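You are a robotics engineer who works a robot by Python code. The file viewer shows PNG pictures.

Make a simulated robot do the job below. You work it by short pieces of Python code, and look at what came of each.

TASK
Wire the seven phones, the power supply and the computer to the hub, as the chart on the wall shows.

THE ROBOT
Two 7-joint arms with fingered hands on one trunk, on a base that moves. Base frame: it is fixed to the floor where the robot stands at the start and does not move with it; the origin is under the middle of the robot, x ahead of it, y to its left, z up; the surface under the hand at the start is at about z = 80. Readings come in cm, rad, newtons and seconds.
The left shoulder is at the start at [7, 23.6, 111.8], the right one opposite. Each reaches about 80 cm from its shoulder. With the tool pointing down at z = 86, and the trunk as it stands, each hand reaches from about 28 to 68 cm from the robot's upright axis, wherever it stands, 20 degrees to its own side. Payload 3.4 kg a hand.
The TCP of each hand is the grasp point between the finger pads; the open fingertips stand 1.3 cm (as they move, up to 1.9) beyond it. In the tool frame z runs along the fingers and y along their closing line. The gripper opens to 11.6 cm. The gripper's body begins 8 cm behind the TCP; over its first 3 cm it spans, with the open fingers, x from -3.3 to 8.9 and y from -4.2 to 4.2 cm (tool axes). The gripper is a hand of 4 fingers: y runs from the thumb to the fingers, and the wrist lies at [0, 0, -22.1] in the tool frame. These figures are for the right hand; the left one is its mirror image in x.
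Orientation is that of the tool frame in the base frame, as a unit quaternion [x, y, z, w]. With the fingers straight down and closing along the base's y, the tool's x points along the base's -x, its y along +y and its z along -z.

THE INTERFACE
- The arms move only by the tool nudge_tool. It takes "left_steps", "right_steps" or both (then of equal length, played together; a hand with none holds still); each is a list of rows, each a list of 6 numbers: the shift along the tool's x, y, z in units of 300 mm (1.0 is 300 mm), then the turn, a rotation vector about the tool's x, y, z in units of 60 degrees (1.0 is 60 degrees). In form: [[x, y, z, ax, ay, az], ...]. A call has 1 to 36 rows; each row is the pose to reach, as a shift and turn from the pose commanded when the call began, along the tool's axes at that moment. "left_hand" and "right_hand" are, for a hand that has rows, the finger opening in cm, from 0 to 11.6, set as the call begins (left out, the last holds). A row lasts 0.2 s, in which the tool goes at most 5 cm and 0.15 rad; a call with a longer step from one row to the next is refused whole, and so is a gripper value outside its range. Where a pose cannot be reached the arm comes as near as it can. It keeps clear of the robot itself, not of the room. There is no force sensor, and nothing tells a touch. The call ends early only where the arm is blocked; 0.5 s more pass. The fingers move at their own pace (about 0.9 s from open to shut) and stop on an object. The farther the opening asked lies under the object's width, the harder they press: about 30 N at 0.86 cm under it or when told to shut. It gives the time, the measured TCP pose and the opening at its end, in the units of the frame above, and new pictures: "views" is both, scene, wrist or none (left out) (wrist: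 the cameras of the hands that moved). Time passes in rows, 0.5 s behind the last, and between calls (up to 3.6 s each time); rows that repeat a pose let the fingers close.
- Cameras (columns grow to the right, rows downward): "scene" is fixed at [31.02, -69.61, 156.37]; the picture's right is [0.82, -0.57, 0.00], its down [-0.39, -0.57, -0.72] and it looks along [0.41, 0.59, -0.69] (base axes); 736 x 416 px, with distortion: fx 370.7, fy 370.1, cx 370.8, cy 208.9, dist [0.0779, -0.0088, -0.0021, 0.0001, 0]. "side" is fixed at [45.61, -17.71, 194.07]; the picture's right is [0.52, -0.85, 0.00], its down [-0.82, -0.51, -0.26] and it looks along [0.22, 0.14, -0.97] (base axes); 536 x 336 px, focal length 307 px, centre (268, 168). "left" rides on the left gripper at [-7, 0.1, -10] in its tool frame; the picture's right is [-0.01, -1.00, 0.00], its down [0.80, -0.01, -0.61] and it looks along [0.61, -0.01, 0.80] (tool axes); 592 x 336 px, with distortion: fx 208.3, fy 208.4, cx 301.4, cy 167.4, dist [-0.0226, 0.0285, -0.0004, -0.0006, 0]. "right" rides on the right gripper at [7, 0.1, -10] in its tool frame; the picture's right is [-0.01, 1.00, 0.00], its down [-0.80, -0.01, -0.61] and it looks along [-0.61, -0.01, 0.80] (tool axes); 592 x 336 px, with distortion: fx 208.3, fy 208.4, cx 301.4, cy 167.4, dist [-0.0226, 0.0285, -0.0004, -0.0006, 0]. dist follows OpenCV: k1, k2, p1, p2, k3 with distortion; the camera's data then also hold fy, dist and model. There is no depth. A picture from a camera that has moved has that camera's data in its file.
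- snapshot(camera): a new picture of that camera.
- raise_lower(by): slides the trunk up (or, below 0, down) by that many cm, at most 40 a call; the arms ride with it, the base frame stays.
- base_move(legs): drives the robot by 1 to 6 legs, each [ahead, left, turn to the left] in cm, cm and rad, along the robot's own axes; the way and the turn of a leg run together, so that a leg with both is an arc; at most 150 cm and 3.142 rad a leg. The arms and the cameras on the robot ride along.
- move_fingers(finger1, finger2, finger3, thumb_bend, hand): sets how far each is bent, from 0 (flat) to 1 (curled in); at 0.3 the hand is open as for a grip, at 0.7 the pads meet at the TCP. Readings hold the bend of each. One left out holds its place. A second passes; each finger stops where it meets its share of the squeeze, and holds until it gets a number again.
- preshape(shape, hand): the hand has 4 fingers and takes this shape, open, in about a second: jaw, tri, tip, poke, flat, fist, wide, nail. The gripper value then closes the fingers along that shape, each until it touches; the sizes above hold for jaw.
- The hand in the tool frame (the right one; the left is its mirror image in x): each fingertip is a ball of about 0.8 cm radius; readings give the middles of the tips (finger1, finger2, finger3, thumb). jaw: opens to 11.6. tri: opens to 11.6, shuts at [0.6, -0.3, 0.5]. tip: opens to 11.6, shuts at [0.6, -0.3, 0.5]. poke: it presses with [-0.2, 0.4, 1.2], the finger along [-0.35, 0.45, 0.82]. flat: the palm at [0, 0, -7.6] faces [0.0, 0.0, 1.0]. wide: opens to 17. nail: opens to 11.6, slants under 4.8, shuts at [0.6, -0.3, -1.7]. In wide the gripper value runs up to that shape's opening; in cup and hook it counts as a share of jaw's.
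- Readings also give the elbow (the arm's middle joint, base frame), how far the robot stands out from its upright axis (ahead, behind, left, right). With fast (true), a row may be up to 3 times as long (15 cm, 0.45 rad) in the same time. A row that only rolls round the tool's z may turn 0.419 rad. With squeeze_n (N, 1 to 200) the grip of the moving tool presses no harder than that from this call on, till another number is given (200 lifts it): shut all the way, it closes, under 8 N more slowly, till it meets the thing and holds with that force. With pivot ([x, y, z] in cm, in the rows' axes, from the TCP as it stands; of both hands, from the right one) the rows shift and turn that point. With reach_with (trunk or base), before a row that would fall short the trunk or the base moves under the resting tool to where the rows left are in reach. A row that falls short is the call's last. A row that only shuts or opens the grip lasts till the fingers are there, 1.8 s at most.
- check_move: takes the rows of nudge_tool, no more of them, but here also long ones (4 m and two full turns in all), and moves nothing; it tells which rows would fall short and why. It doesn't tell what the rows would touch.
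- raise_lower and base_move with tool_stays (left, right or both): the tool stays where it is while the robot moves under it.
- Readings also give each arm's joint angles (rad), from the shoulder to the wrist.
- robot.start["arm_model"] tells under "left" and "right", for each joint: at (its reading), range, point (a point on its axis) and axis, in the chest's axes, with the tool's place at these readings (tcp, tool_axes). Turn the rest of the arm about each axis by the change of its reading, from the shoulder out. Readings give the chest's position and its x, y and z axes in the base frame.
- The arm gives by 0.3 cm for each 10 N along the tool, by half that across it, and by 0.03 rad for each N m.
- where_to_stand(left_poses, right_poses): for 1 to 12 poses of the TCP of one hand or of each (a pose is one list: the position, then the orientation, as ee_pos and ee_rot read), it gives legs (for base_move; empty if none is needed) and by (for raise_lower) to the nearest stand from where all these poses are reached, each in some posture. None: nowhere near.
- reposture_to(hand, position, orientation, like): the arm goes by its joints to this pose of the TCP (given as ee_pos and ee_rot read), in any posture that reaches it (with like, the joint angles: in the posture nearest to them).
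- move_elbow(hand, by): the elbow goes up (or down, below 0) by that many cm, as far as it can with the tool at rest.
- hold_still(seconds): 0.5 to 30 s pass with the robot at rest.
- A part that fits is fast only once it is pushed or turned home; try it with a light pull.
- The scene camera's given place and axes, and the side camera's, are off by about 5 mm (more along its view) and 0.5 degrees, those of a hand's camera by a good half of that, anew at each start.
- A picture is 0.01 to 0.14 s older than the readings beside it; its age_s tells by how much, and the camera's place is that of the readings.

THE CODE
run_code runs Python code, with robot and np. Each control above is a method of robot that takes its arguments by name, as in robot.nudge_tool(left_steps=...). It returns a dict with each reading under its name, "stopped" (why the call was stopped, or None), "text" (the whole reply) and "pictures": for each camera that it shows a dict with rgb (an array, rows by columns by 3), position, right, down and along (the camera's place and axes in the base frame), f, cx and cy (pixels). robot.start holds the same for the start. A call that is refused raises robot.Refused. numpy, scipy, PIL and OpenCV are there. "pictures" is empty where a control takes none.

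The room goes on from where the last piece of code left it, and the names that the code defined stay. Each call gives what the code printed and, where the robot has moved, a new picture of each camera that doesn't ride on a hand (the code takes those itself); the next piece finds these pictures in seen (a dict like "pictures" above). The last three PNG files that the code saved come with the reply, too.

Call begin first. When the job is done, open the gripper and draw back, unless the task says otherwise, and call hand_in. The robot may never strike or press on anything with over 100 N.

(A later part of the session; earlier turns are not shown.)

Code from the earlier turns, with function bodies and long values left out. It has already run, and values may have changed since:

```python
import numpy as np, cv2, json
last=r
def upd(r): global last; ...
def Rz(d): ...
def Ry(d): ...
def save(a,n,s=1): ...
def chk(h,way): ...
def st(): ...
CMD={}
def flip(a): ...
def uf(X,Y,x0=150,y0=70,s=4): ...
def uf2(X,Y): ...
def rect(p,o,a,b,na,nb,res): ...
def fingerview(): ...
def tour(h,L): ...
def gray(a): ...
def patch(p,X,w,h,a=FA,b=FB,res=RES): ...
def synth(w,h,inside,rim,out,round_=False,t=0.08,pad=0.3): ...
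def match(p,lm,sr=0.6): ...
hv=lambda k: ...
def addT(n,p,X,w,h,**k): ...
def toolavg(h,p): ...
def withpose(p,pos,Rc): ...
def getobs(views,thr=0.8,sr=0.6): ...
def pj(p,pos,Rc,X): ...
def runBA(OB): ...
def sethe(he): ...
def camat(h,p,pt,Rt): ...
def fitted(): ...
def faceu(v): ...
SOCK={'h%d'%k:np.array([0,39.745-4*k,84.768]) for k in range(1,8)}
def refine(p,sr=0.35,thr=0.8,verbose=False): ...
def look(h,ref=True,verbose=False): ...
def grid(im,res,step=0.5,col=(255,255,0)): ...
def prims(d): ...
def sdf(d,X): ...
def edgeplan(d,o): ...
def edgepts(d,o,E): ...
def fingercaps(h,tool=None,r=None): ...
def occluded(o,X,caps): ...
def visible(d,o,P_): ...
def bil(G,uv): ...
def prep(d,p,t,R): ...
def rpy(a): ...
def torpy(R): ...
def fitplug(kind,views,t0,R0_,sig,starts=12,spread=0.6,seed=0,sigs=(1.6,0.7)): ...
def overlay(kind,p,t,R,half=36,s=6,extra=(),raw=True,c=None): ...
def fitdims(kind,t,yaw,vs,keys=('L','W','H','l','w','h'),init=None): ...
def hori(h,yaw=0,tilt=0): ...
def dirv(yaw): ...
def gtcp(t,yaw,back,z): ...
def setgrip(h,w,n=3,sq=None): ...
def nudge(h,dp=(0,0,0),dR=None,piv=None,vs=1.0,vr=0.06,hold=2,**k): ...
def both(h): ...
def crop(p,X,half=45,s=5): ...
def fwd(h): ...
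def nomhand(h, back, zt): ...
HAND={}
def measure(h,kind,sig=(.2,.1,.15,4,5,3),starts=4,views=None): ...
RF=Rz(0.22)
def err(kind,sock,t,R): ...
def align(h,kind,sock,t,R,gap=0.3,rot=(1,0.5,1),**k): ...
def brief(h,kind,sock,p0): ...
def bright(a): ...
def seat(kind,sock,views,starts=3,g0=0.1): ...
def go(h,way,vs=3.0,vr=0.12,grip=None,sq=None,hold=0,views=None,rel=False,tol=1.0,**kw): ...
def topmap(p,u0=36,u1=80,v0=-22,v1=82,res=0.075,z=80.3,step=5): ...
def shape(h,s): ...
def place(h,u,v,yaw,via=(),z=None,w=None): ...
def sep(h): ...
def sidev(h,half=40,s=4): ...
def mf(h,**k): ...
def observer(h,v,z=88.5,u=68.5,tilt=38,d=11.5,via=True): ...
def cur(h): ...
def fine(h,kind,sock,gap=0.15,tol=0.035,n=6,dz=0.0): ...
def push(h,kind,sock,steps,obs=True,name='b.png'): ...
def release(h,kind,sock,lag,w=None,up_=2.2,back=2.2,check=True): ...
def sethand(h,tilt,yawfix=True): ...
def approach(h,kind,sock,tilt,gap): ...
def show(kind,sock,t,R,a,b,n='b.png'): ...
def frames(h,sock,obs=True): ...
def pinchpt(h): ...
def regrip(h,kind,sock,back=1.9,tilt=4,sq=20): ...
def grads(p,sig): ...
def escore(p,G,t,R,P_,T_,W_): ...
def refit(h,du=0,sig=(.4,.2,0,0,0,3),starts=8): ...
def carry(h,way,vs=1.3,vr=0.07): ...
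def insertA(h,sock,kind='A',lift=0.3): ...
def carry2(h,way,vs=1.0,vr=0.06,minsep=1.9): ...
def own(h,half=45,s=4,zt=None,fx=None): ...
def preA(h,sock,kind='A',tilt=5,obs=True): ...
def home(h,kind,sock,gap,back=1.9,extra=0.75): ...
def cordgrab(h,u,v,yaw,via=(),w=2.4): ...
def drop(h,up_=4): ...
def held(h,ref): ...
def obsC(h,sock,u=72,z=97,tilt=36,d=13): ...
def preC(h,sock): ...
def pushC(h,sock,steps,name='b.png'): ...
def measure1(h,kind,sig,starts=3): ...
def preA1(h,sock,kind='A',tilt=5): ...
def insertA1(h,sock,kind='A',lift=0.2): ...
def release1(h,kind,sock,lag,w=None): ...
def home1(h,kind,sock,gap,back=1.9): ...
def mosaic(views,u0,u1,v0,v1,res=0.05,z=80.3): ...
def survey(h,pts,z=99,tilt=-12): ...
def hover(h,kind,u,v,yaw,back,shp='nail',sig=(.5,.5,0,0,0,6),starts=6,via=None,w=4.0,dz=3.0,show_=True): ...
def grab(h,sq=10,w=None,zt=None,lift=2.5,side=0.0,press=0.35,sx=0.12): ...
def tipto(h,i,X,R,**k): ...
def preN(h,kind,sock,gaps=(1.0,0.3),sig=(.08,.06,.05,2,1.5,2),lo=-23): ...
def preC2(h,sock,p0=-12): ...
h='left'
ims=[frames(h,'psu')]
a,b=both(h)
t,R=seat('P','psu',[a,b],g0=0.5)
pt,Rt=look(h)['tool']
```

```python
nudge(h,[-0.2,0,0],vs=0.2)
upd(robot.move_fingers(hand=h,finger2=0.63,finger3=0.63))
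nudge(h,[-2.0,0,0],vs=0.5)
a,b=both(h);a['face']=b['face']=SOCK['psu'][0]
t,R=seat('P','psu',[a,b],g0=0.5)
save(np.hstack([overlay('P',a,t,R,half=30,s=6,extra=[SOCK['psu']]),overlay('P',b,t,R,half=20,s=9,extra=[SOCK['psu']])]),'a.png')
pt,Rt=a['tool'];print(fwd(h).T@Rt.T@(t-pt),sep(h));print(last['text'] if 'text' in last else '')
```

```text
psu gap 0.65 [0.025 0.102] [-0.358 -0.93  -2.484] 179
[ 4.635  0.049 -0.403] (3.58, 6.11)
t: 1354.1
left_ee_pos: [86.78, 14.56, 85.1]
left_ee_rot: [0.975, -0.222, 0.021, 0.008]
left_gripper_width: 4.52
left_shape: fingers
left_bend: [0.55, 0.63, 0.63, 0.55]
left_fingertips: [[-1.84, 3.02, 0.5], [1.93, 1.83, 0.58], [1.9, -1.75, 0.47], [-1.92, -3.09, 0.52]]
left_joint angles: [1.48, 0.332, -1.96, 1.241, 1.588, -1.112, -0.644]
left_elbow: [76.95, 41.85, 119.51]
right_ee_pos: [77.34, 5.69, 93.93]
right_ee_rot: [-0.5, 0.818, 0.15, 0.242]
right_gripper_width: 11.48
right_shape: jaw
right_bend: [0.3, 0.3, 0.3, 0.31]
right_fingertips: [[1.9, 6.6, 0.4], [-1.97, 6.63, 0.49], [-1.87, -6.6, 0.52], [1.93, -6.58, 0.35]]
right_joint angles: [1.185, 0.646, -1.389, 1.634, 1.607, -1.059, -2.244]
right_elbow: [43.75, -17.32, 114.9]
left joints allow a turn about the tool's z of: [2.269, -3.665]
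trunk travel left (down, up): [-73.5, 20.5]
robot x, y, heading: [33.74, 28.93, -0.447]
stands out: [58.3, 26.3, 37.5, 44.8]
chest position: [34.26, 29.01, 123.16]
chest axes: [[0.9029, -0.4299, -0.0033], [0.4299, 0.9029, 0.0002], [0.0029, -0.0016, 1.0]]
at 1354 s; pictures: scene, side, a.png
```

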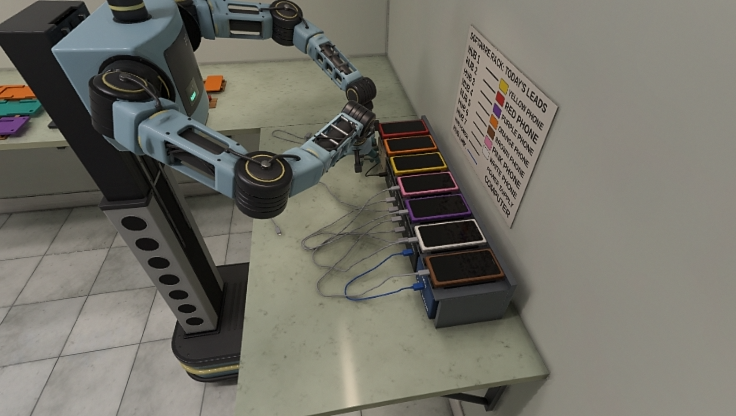

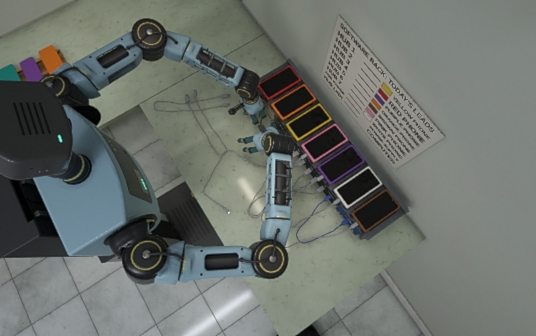

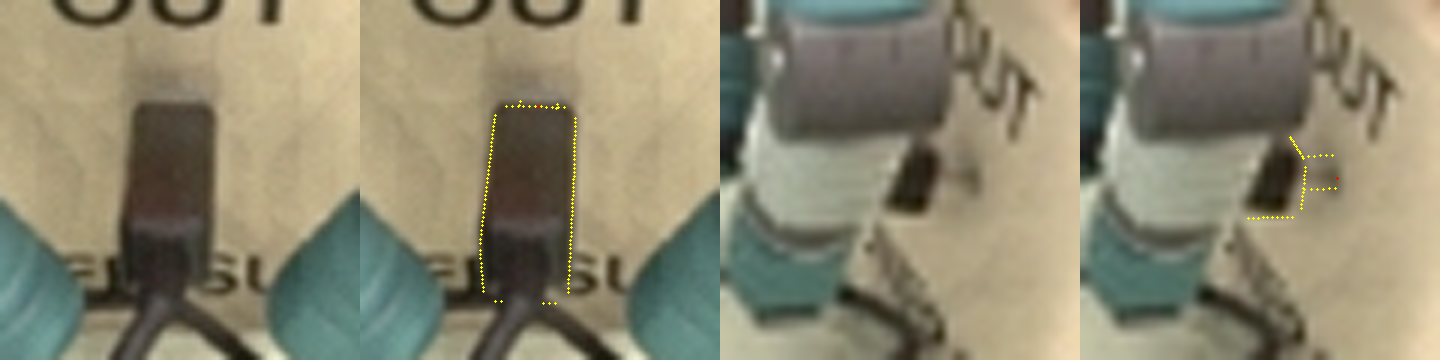

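```python
nudge(h,[-1.5,0,2.0],vs=0.6)
go('right',[([68.5,40,91.5],hori('right',88,30))],hold=3)
a,b=both(h);a['face']=b['face']=SOCK['psu'][0]
t,R,s=fitplug('P',[a,b],SOCK['psu']-[0.55,0,0],RF,[.25,.1,.15,3,6,5],starts=6);print(t-SOCK['psu'],torpy(R),s,a['n'],b['n'],t+R@[0.9,0,0]-SOCK['psu'])
save(np.hstack([overlay('P',a,t,R,half=30,s=6,extra=[SOCK['psu']]),overlay('P',b,t,R,half=20,s=9,extra=[SOCK['psu']])]),'a.png')
```

```text
[-0.73   0.021  0.147] [-0.246  5.505 -2.923] 283.1422529888212 7 2 [ 0.164 -0.024  0.06 ]
at 1357 s; pictures: scene, side, a.png
```

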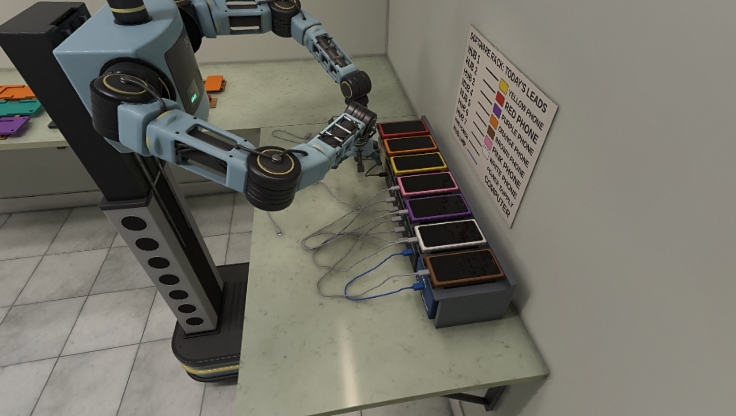

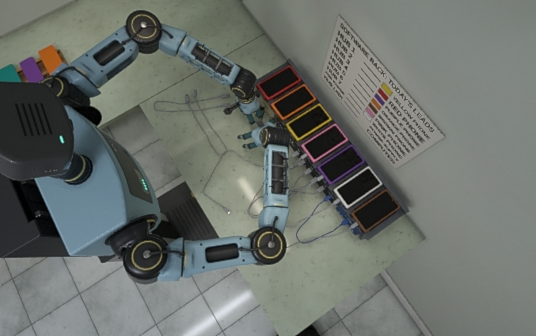

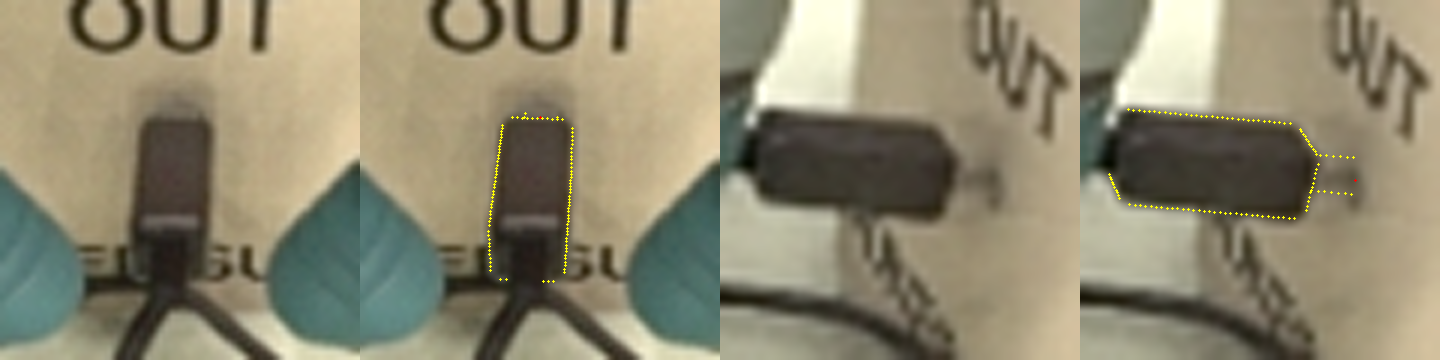

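```python
go('right',[([68,38.5,92],hori('right',88,30))],hold=0)
Rh=hori(h,-2.9,0);P=t+R@[-1.85,0,0];tp=P-Rh@fwd(h)@np.array([1.9,0,-0.5])
a=look(h);nudge(h,tp+[-0.1,0,1.6]-a['tool'][0],Rh@a['tool'][1].T,vs=0.6)
a=look(h);nudge(h,tp-a['tool'][0],vs=0.4)
a=look(h);nudge(h,(tp-a['tool'][0])*0.9,vs=0.4)
a=look(h);pt,Rt=a['tool'];print(pt-tp);HAND[h]=(Rt.T@(t-pt),Rt.T@R)
upd(robot.move_fingers(hand=h,finger2=0.8,finger3=0.8));upd(robot.hold_still(seconds=0.6));print(sep(h))
t,R,a,b=measure(h,'P',sig=(.08,.05,.05,1.5,2,2),starts=2)
show('P','psu',t,R,a,b)
```

```text
[0.087 0.034 0.057]
(2.14, 6.11)
plug [76.956 49.994 84.902] rpy [-0.543  6.031 -2.611] inhand [ 3.697 -0.03  -0.75 ] [-0.42   6.15   0.234] score 131 n 6 3
at 1363 s; pictures: scene, side, b.png
```

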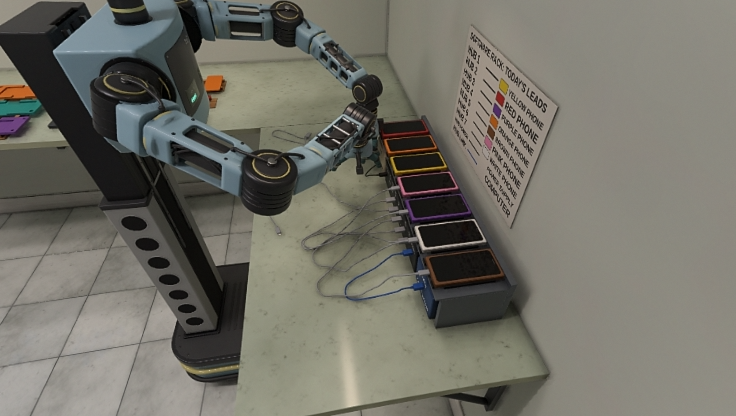

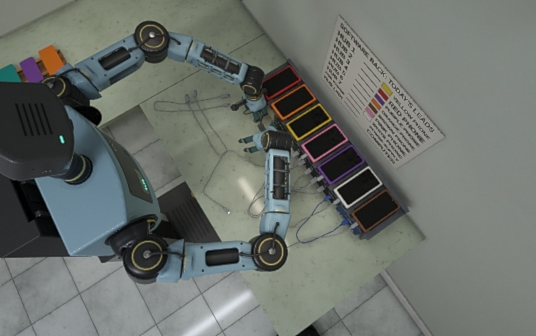

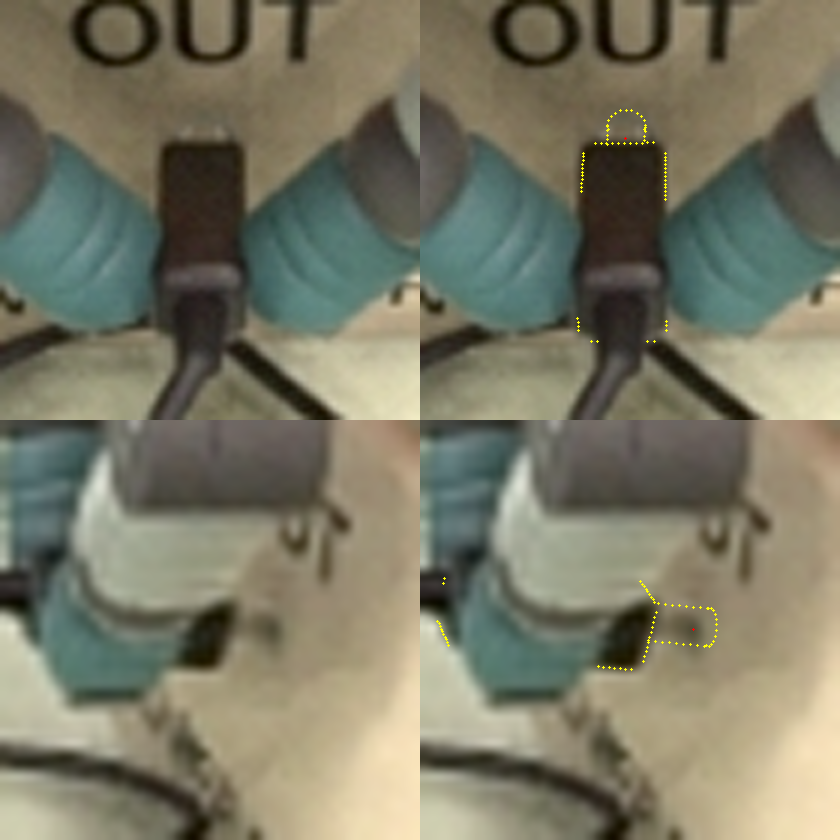

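```python
tip=t+R@[0.8,0,0];print(tip-SOCK['psu'])
nudge(h,[0,0,-0.08],Rz(2.8)@Ry(-6),tip,vs=0.2,vr=0.015)
t,R,a,b=measure(h,'P',sig=(.04,.04,.04,1,1.2,1.2),starts=1);print(err('P','psu',t,R))
lag=push(h,'P','psu',[0.2,0.25,0.25])
```

```text
[ 0.096 -0.017  0.049]
plug [76.919 49.972 84.692] rpy [0.186 0.488 0.338] inhand [ 3.695 -0.027 -0.75 ] [-0.322  6.381  0.431] score 121 n 6 3
[ 0.263  0.002 -0.083]
gap(no slip) 0.63 lag 0.09 [-0.027  0.016] (2.14, 6.11) 9
gap(no slip) 0.51 lag 0.22 [0.035 0.025] (2.14, 6.11) 7
gap(no slip) 0.34 lag 0.30 [-0.003 -0.119] (2.14, 6.11) 6
at 1367 s; pictures: scene, side, b.png
```

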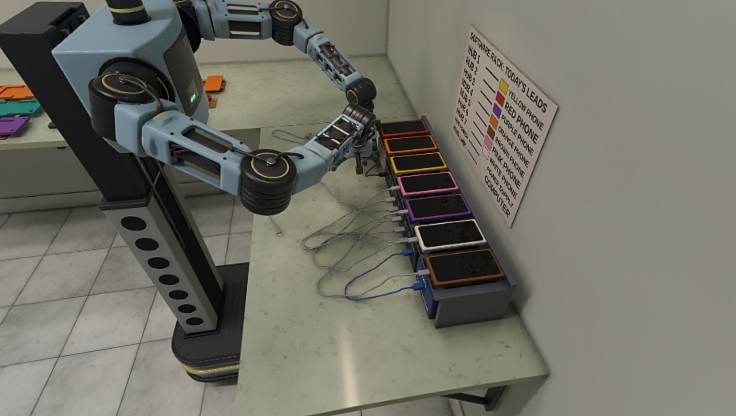

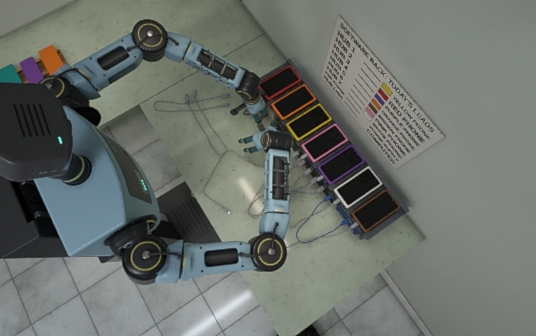

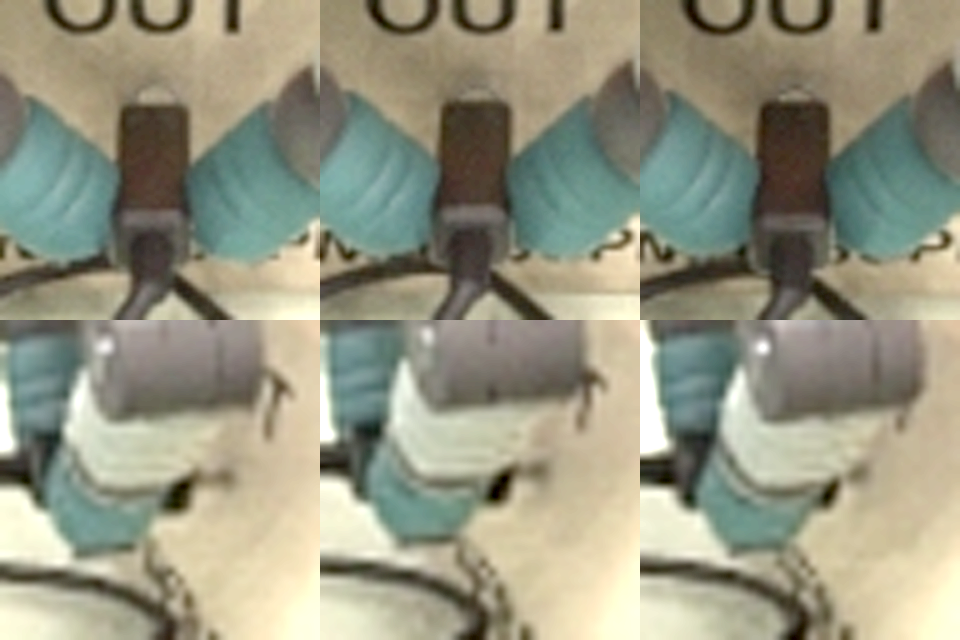

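```python
nudge(h,[-0.15,0,0.08],vs=0.15,sq=40)
upd(robot.move_fingers(hand=h,finger2=0.9,finger3=0.9));upd(robot.hold_still(seconds=0.6));print(sep(h))
t,R,a,b=measure(h,'P',sig=(.15,.04,.05,1,2,1.5),starts=3);print(err('P','psu',t,R))
lag=push(h,'P','psu',[0.2,0.2,0.2,0.2])
```

```text
(2.07, 6.11)
plug [77.223 50.001 84.77 ] rpy [ 0.143  1.589 -0.206] inhand [ 3.592 -0.027 -0.725] [-0.45   7.41  -0.122] score 106 n 7 3
[ 0.568  0.023 -0.023]
gap(no slip) 0.36 lag 0.13 [-0.017 -0.025] (2.07, 6.11) 7
gap(no slip) 0.27 lag 0.23 [-0.03  -0.001] (2.07, 6.11) 9
gap(no slip) -0.04 lag 0.13 [-0.032  0.002] (2.07, 6.11) 7
gap(no slip) -0.12 lag 0.25 [-0.026 -0.013] (2.07, 6.11) 5
at 1373 s; pictures: scene, side, b.png
```

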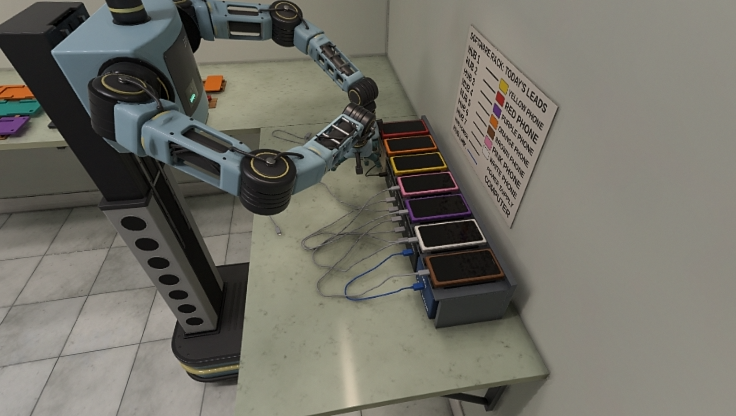

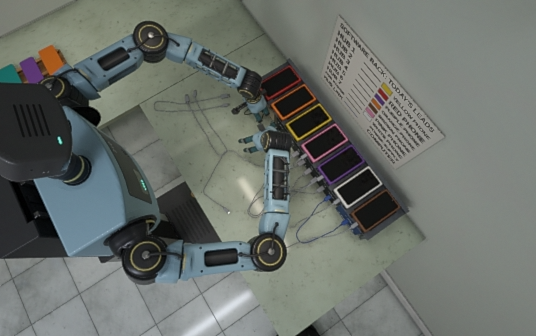

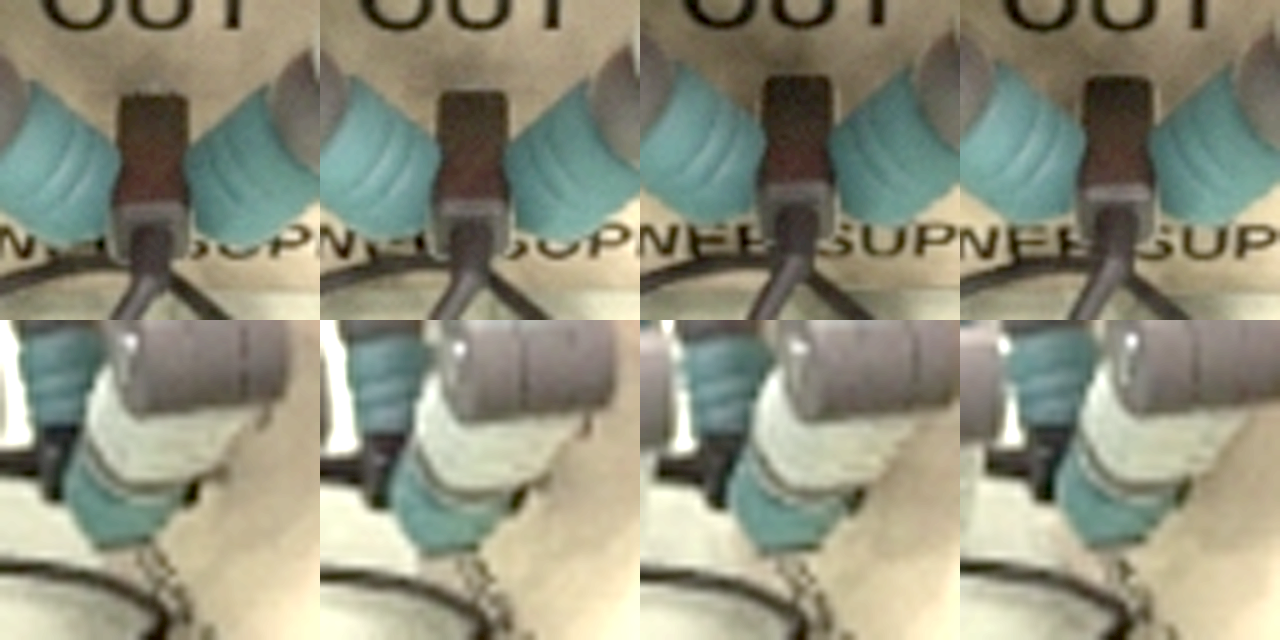

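```python
nudge(h,[0.12,0,0],vs=0.15,tol=2);nudge(h,[-0.35,0,0],vs=0.2,tol=2,sq=12)
upd(robot.move_fingers(hand=h,finger2=0.62,finger3=0.62));print(sep(h))
nudge(h,[-0.5,0,2.2],vs=0.7,hold=0);nudge(h,[-2,0,0],vs=1)
a,b=both(h);a['face']=b['face']=SOCK['psu'][0]
t,R=seat('P','psu',[a,b])
save(np.hstack([overlay('P',a,t,R,half=30,s=6,extra=[SOCK['psu']]),overlay('P',b,t,R,half=20,s=9,extra=[SOCK['psu']])]),'a.png')
```

```text
(3.94, 6.11)
psu gap 0.00 [-0.059  0.062] [0.236 0.566 0.826] 242
at 1379 s; pictures: scene, side, a.png
```

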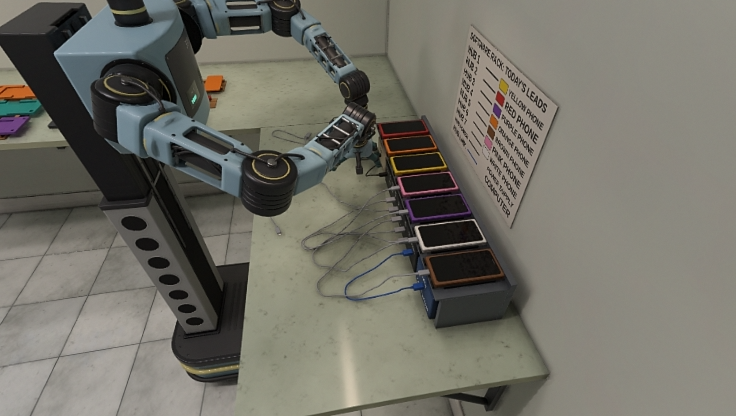

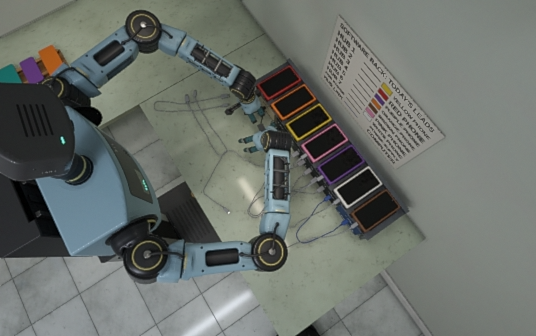

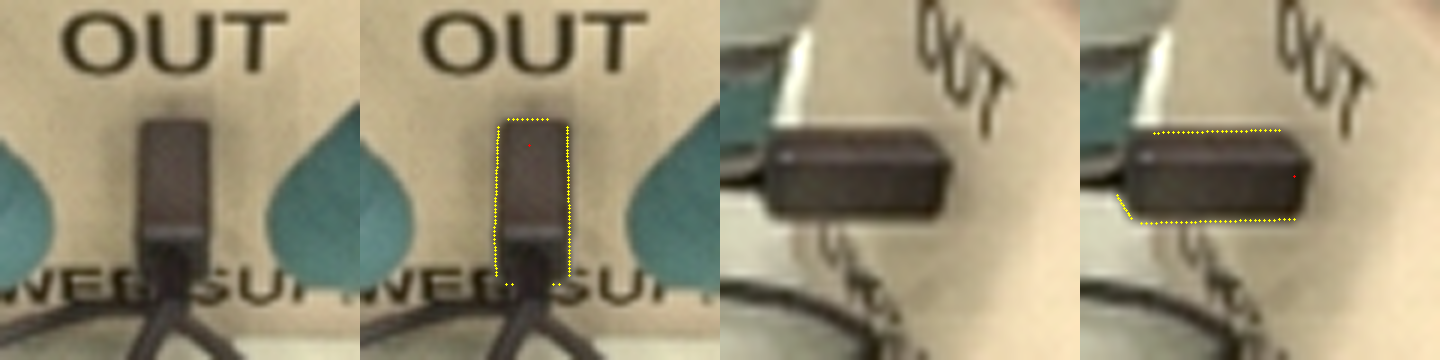

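```python
go('right',[([66,36,100],hori('right',80,25)),([55,5,104],hori('right',0,5))],vs=2.5)
go(h,[([68,52,98],hori(h,0,0))],vs=2)
vs=survey(h,[(62,48),(50,48),(46,70),(60,68)],z=99)
save(mosaic(vs,36,80,18,86,0.055),'a.png');st()
```

```text
left [59.995 68.012 99.05 ] rpy [  0.192 -11.952 179.997] q [1.84, 1.063, -1.967, 1.859, 1.801, -1.531, -0.819] w 16.88
right [ 55.074   5.06  104.02 ] rpy [ 0.181 -5.01  -0.115] q [1.375, 1.613, -1.274, 2.243, 1.59, -1.574, -0.944] w 11.48
chest [ 18.635  40.842 123.14 ] t 1392.5
at 1393 s; pictures: scene, side, a.png
```

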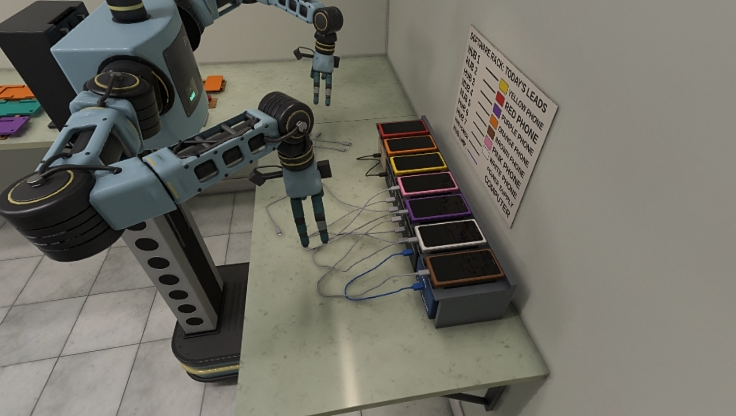

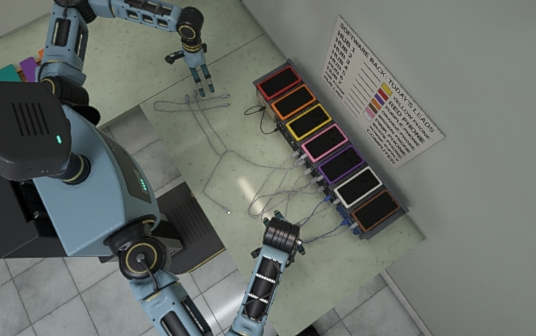

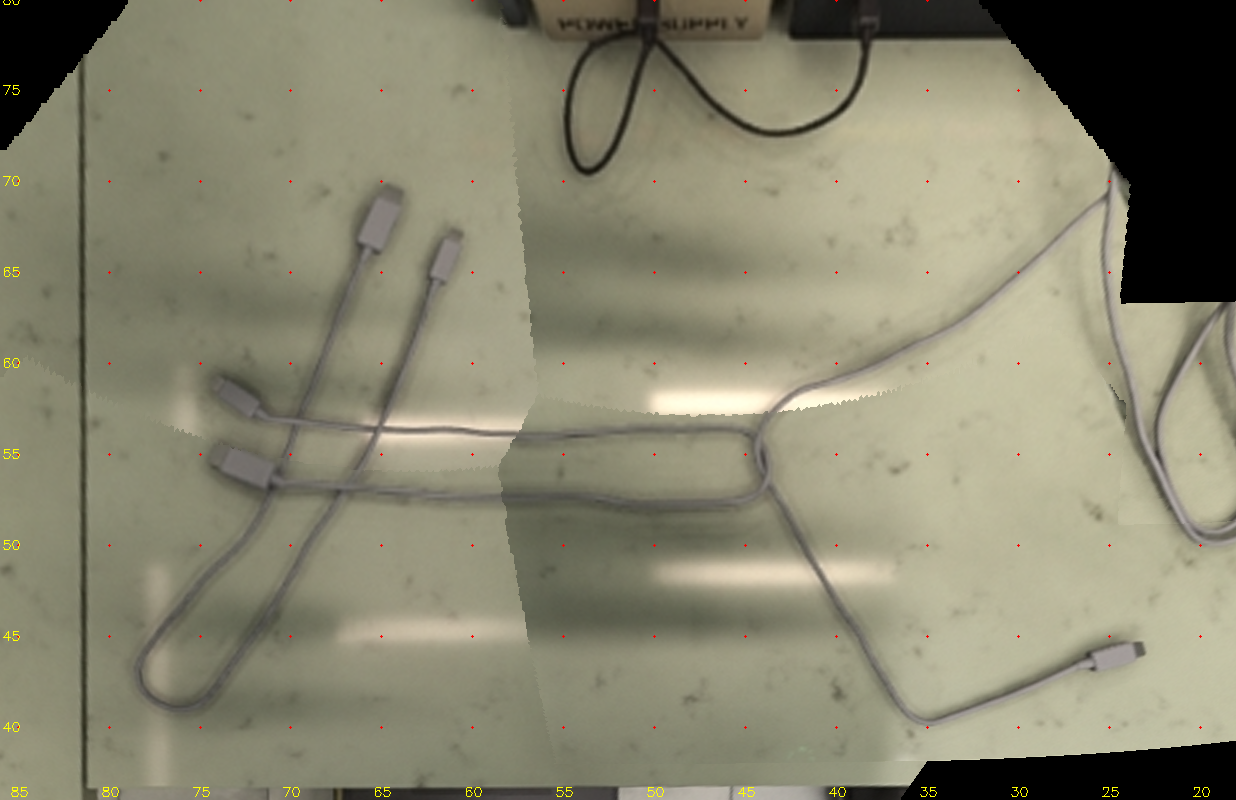

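```python
save(topmap(vs[2],48,62,60,78,0.02,step=2),'b.png')
hover(h,'C',66.7,61.3,-21,2.9,w=3.0,via=[([61,63.5,90],hori(h,-21))])
```

```text
found [66.766 61.101 80.295] -21.8 scores [103, 104, 142, 138, 89] n 2
at 1396 s; pictures: scene, side, b.png, a.png
```

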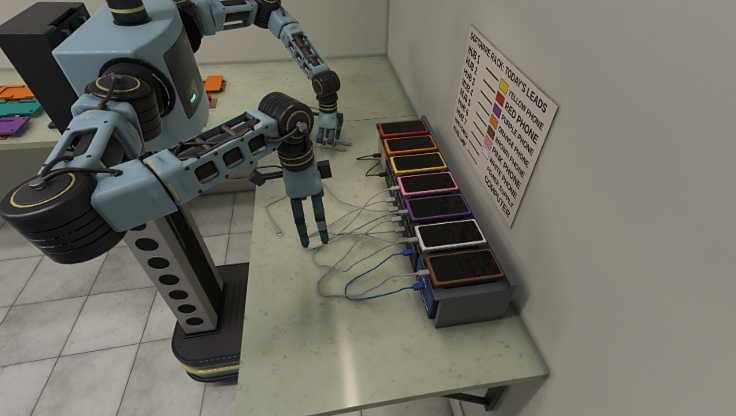

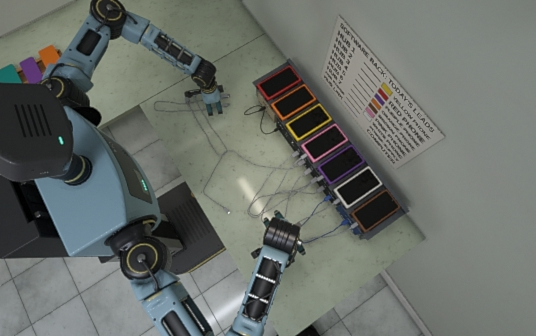

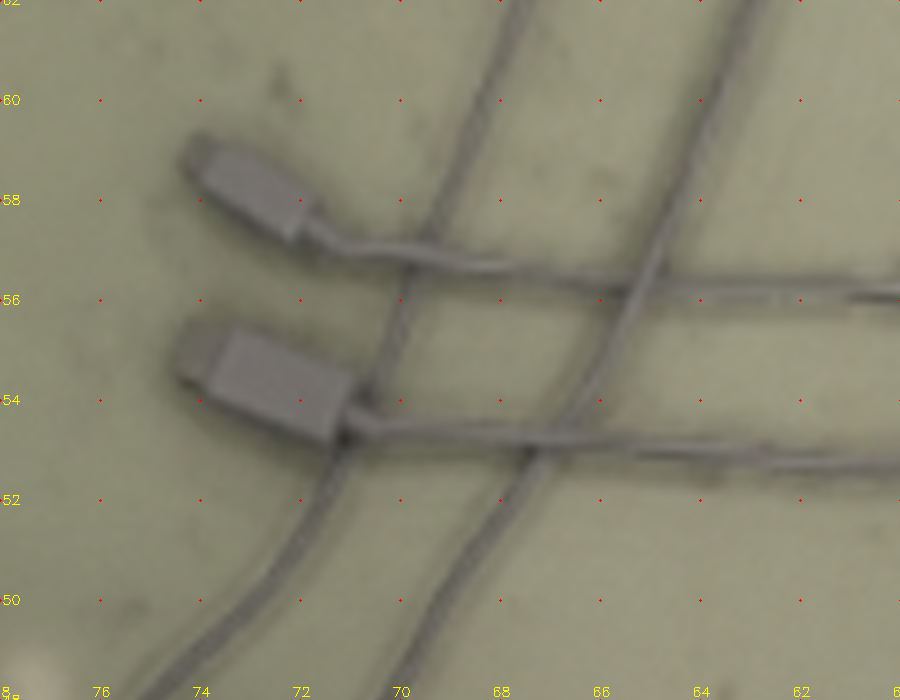

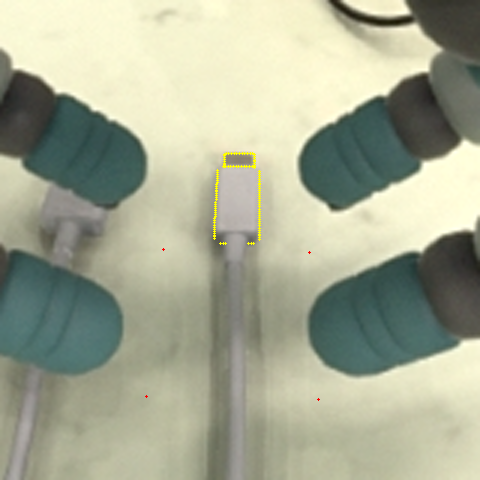

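```python
nudge(h,[0,0,5],vs=1.5)
ims=cordgrab(h,52.8,61.3,87,via=[([55,61,89],hori(h,40))],w=2.0)
for p in([52.8,62.0,83.5],[52.5,62.5,87.5],[51.5,58,88]):
    go(h,(p,hori(h,87)),vs=0.7,hold=1);ims.append(own(h,90,1.94)[:349,:349])
ims=[i[:349,:349] for i in ims];save(np.hstack(ims),'b.png',0.9);print(sep(h))
save(flip(look(h)['rgb']),'a.png',1.5)
```

```text
(1.18, 1.31)
at 1412 s; pictures: scene, side, b.png, a.png
```

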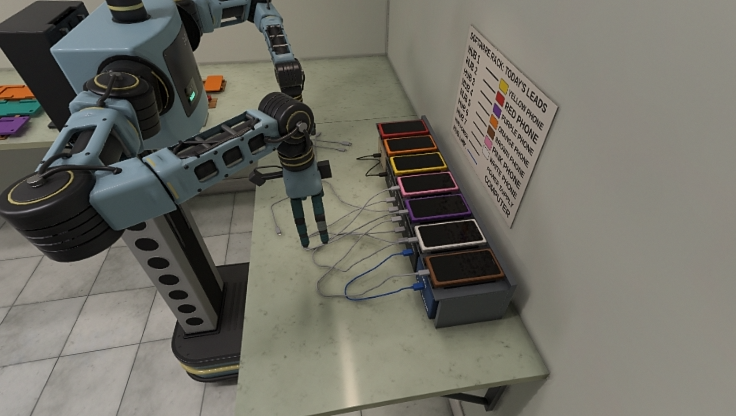

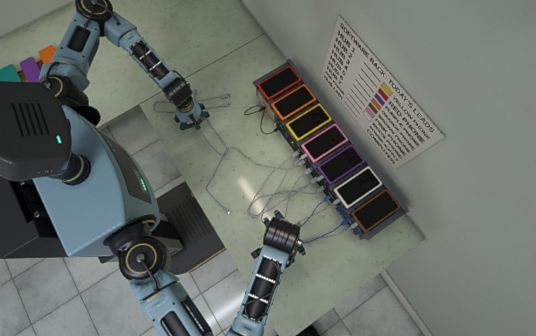

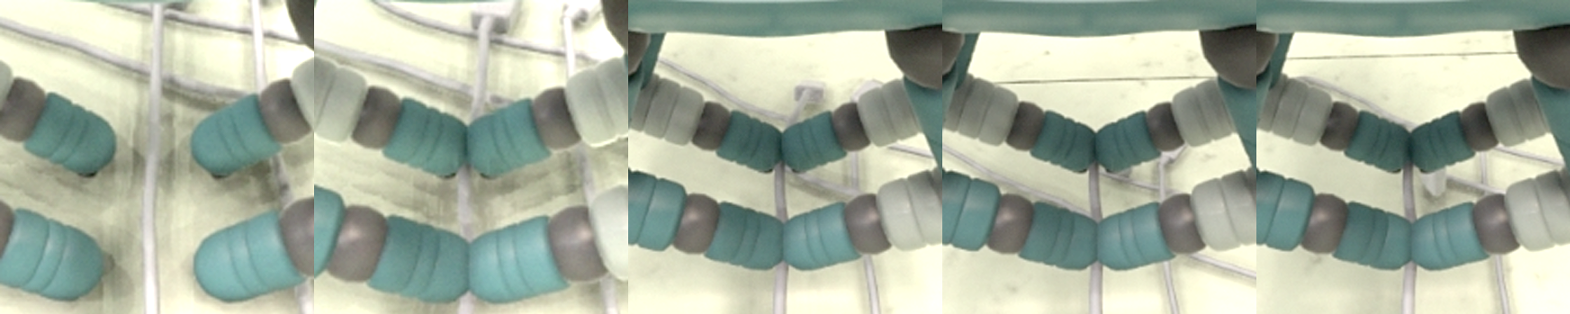

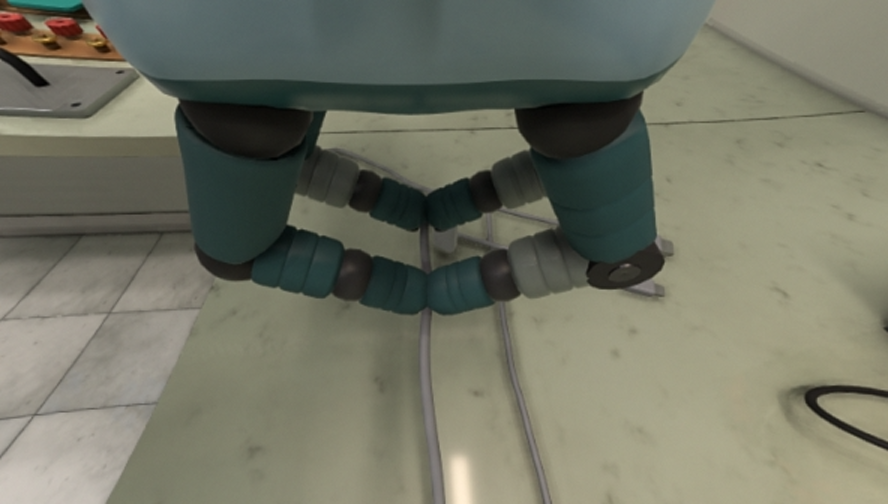

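```python
ims=[]
for p in([50.5,53,87.5],[50,50.5,84.5],[49.6,48,81.5],[49.4,46,79.8]):
    go(h,(p,hori(h,85)),vs=0.6,hold=1);ims.append(flip(look(h,ref=False)['rgb'])[40:260,170:420])
save(np.hstack(ims),'b.png',1.5);print(sep(h))
```

```text
(1.18, 1.22)
at 1420 s; pictures: scene, side, b.png
```

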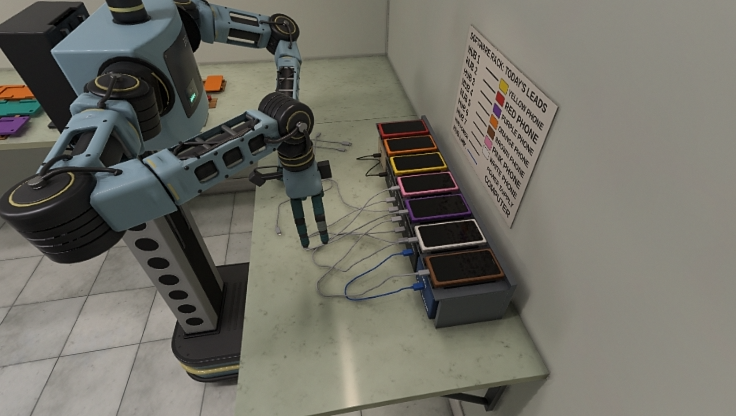

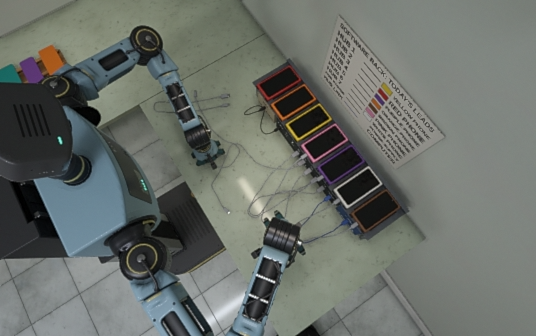

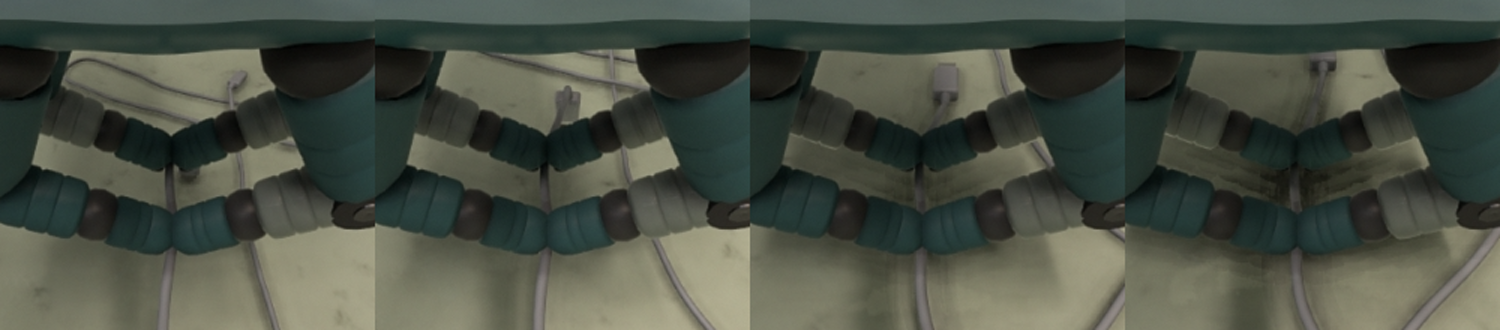

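```python
nudge(h,[0,0,-0.4],vs=0.4);setgrip(h,2.2,5);nudge(h,[0,0,4],vs=1.2)
go(h,([51,53.5,85],hori(h,83)),grip=6,hold=3)
a=look(h);save(topmap(a,43,61,46,66,0.025,step=1,z=80.5),'a.png')
```

```text
at 1426 s; pictures: scene, side, a.png
```

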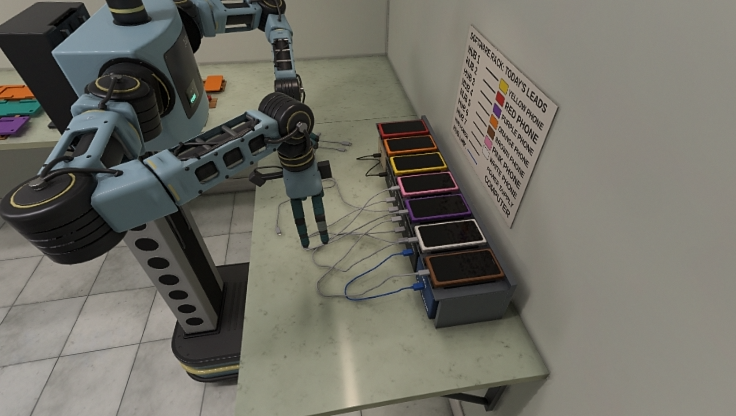

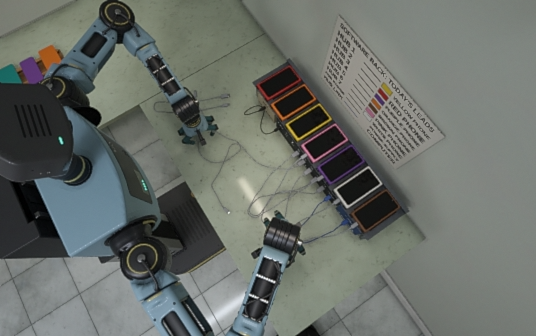

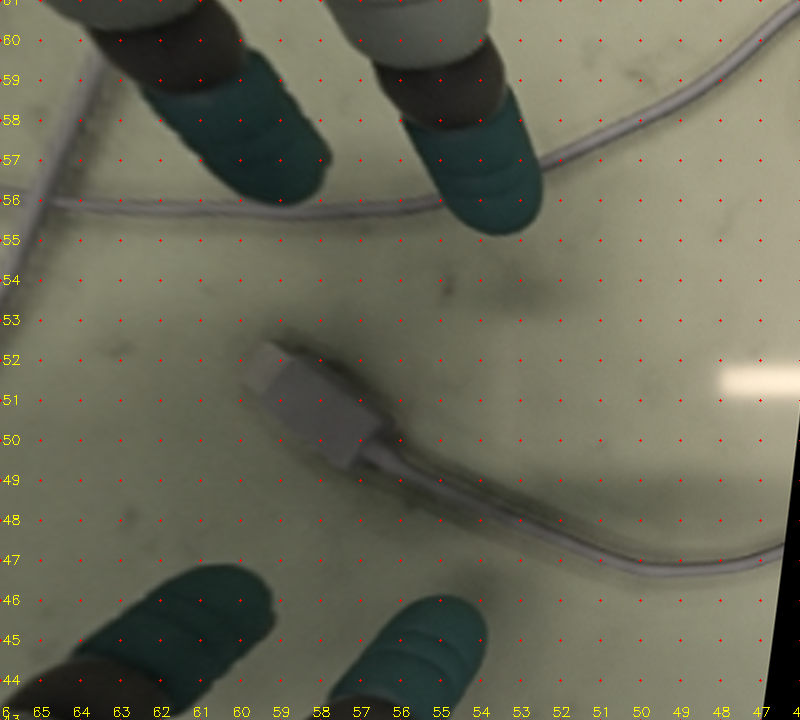

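```python
print(chk(h,[([60,45,84],hori(h,0)),([67.5,31.75,83.8],hori(h,0)),([74.2,31.75,83.6],hori(h,0,8))])[:300])
hover(h,'A',51.45,59.1,53,2.1)
```

```text
left hand would fall short: row 3 (row 3: the arm would meet the robot's body; short by 2.0 cm and 0.035 rad; the last pose is in reach with the trunk moved by -5.0 cm; with reach_with the robot looks for a place from which the rows are in reach)
left fingertips at the last pose, as now bent (base f
found [51.544 58.979 80.38 ] 52.1 scores [112, 109, 129, 126, 85] n 0
at 1427 s; pictures: scene, side, a.png
```

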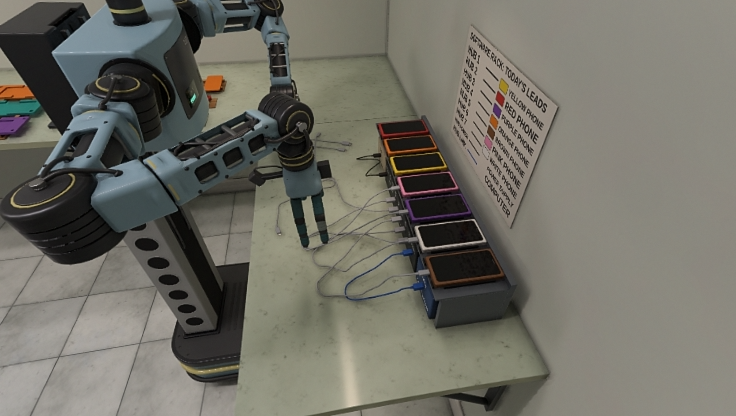

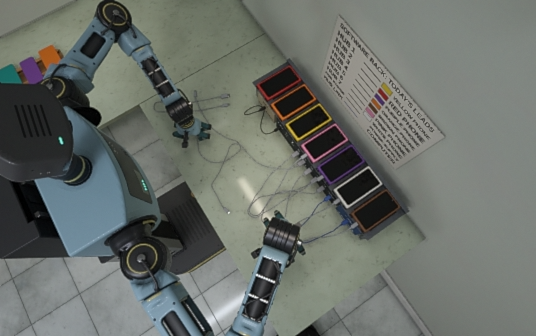

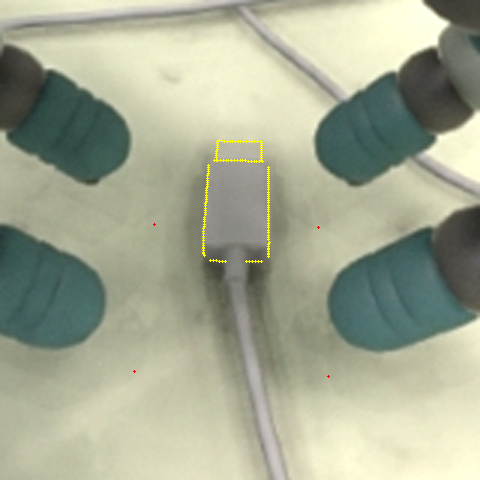

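```python
nudge(h,[3,0,12],vs=2.5);nudge('right',[0,0,4],vs=2)
upd(robot.raise_lower(by=-4));CMD.clear()
r=upd(robot.base_move(legs=[[0,-6,0]]));CMD.clear();print(r['stopped']);st()
print(chk(h,[([60,45,84],hori(h,0)),([67.5,31.75,83.8],hori(h,0)),([74.6,31.75,83.6],hori(h,0,8))])[:300])
hover(h,'A',51.54,58.98,52,2.1)
```

```text
None
left [52.064 50.052 90.09 ] rpy [  -0.028   -0.111 -126.883] q [1.759, 0.906, -2.007, 2.32, 1.456, -1.281, 0.766] w 4.05
right [ 54.985  -0.856 104.02 ] rpy [ 0.069 -5.035 -0.11 ] q [1.447, 1.587, -1.196, 2.213, 1.674, -1.698, -0.942] w 11.48
chest [ 18.508  34.819 118.96 ] t 1433.2
every row is in reach
left fingertips at the last pose, as now bent (base frame): [[78.0, -4.4, 84.9], [81.4, -6.0, 85.5], [83.6, -1.3, 85.5], [80.2, 0.3, 85.0]]
found [51.592 59.153 80.38 ] 52.7 scores [114, 111, 131, 127, 116] n 0
at 1435 s; pictures: scene, side, a.png
```

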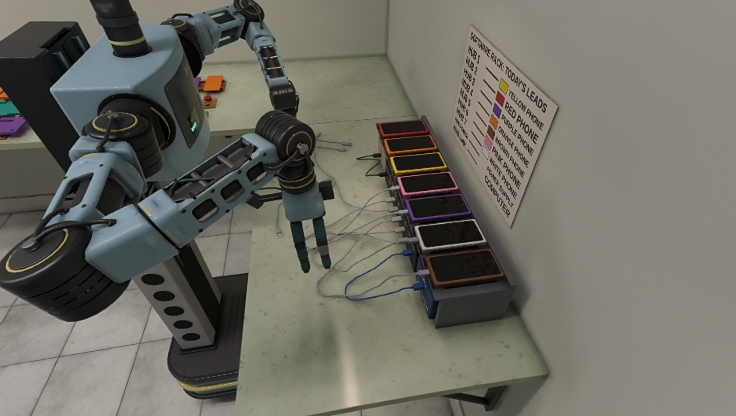

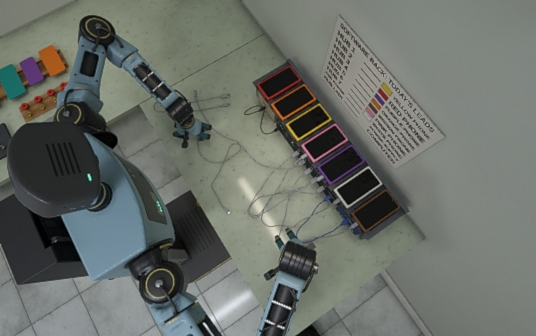

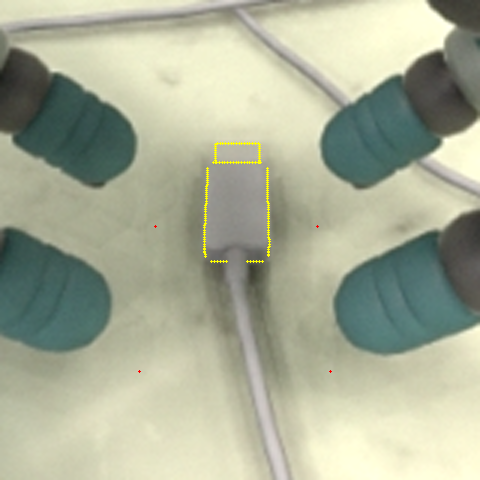

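```python
grab(h,sq=10,lift=3,w=2.3)
if sep(h)[0]>2.5:
    carry2(h,[([54,50,83.5],25),([59,42,83.8],0),([63.5,35,83.8],-8),([67.5,31.75,83.8],0)],minsep=2.5)
```

```text
refit [ 0.006 -0.068  0.   ] 0.1
down [ 0.088 -0.081 -0.044]
sep (2.68, 1.2) (2.84, 1.24)
[54, 50, 83.5] (2.84, 1.24)
[59, 42, 83.8] (2.84, 1.24)
[63.5, 35, 83.8] (2.84, 1.24)
[67.5, 31.75, 83.8] (2.87, 1.24)
at 1451 s; pictures: scene, side, a.png
```

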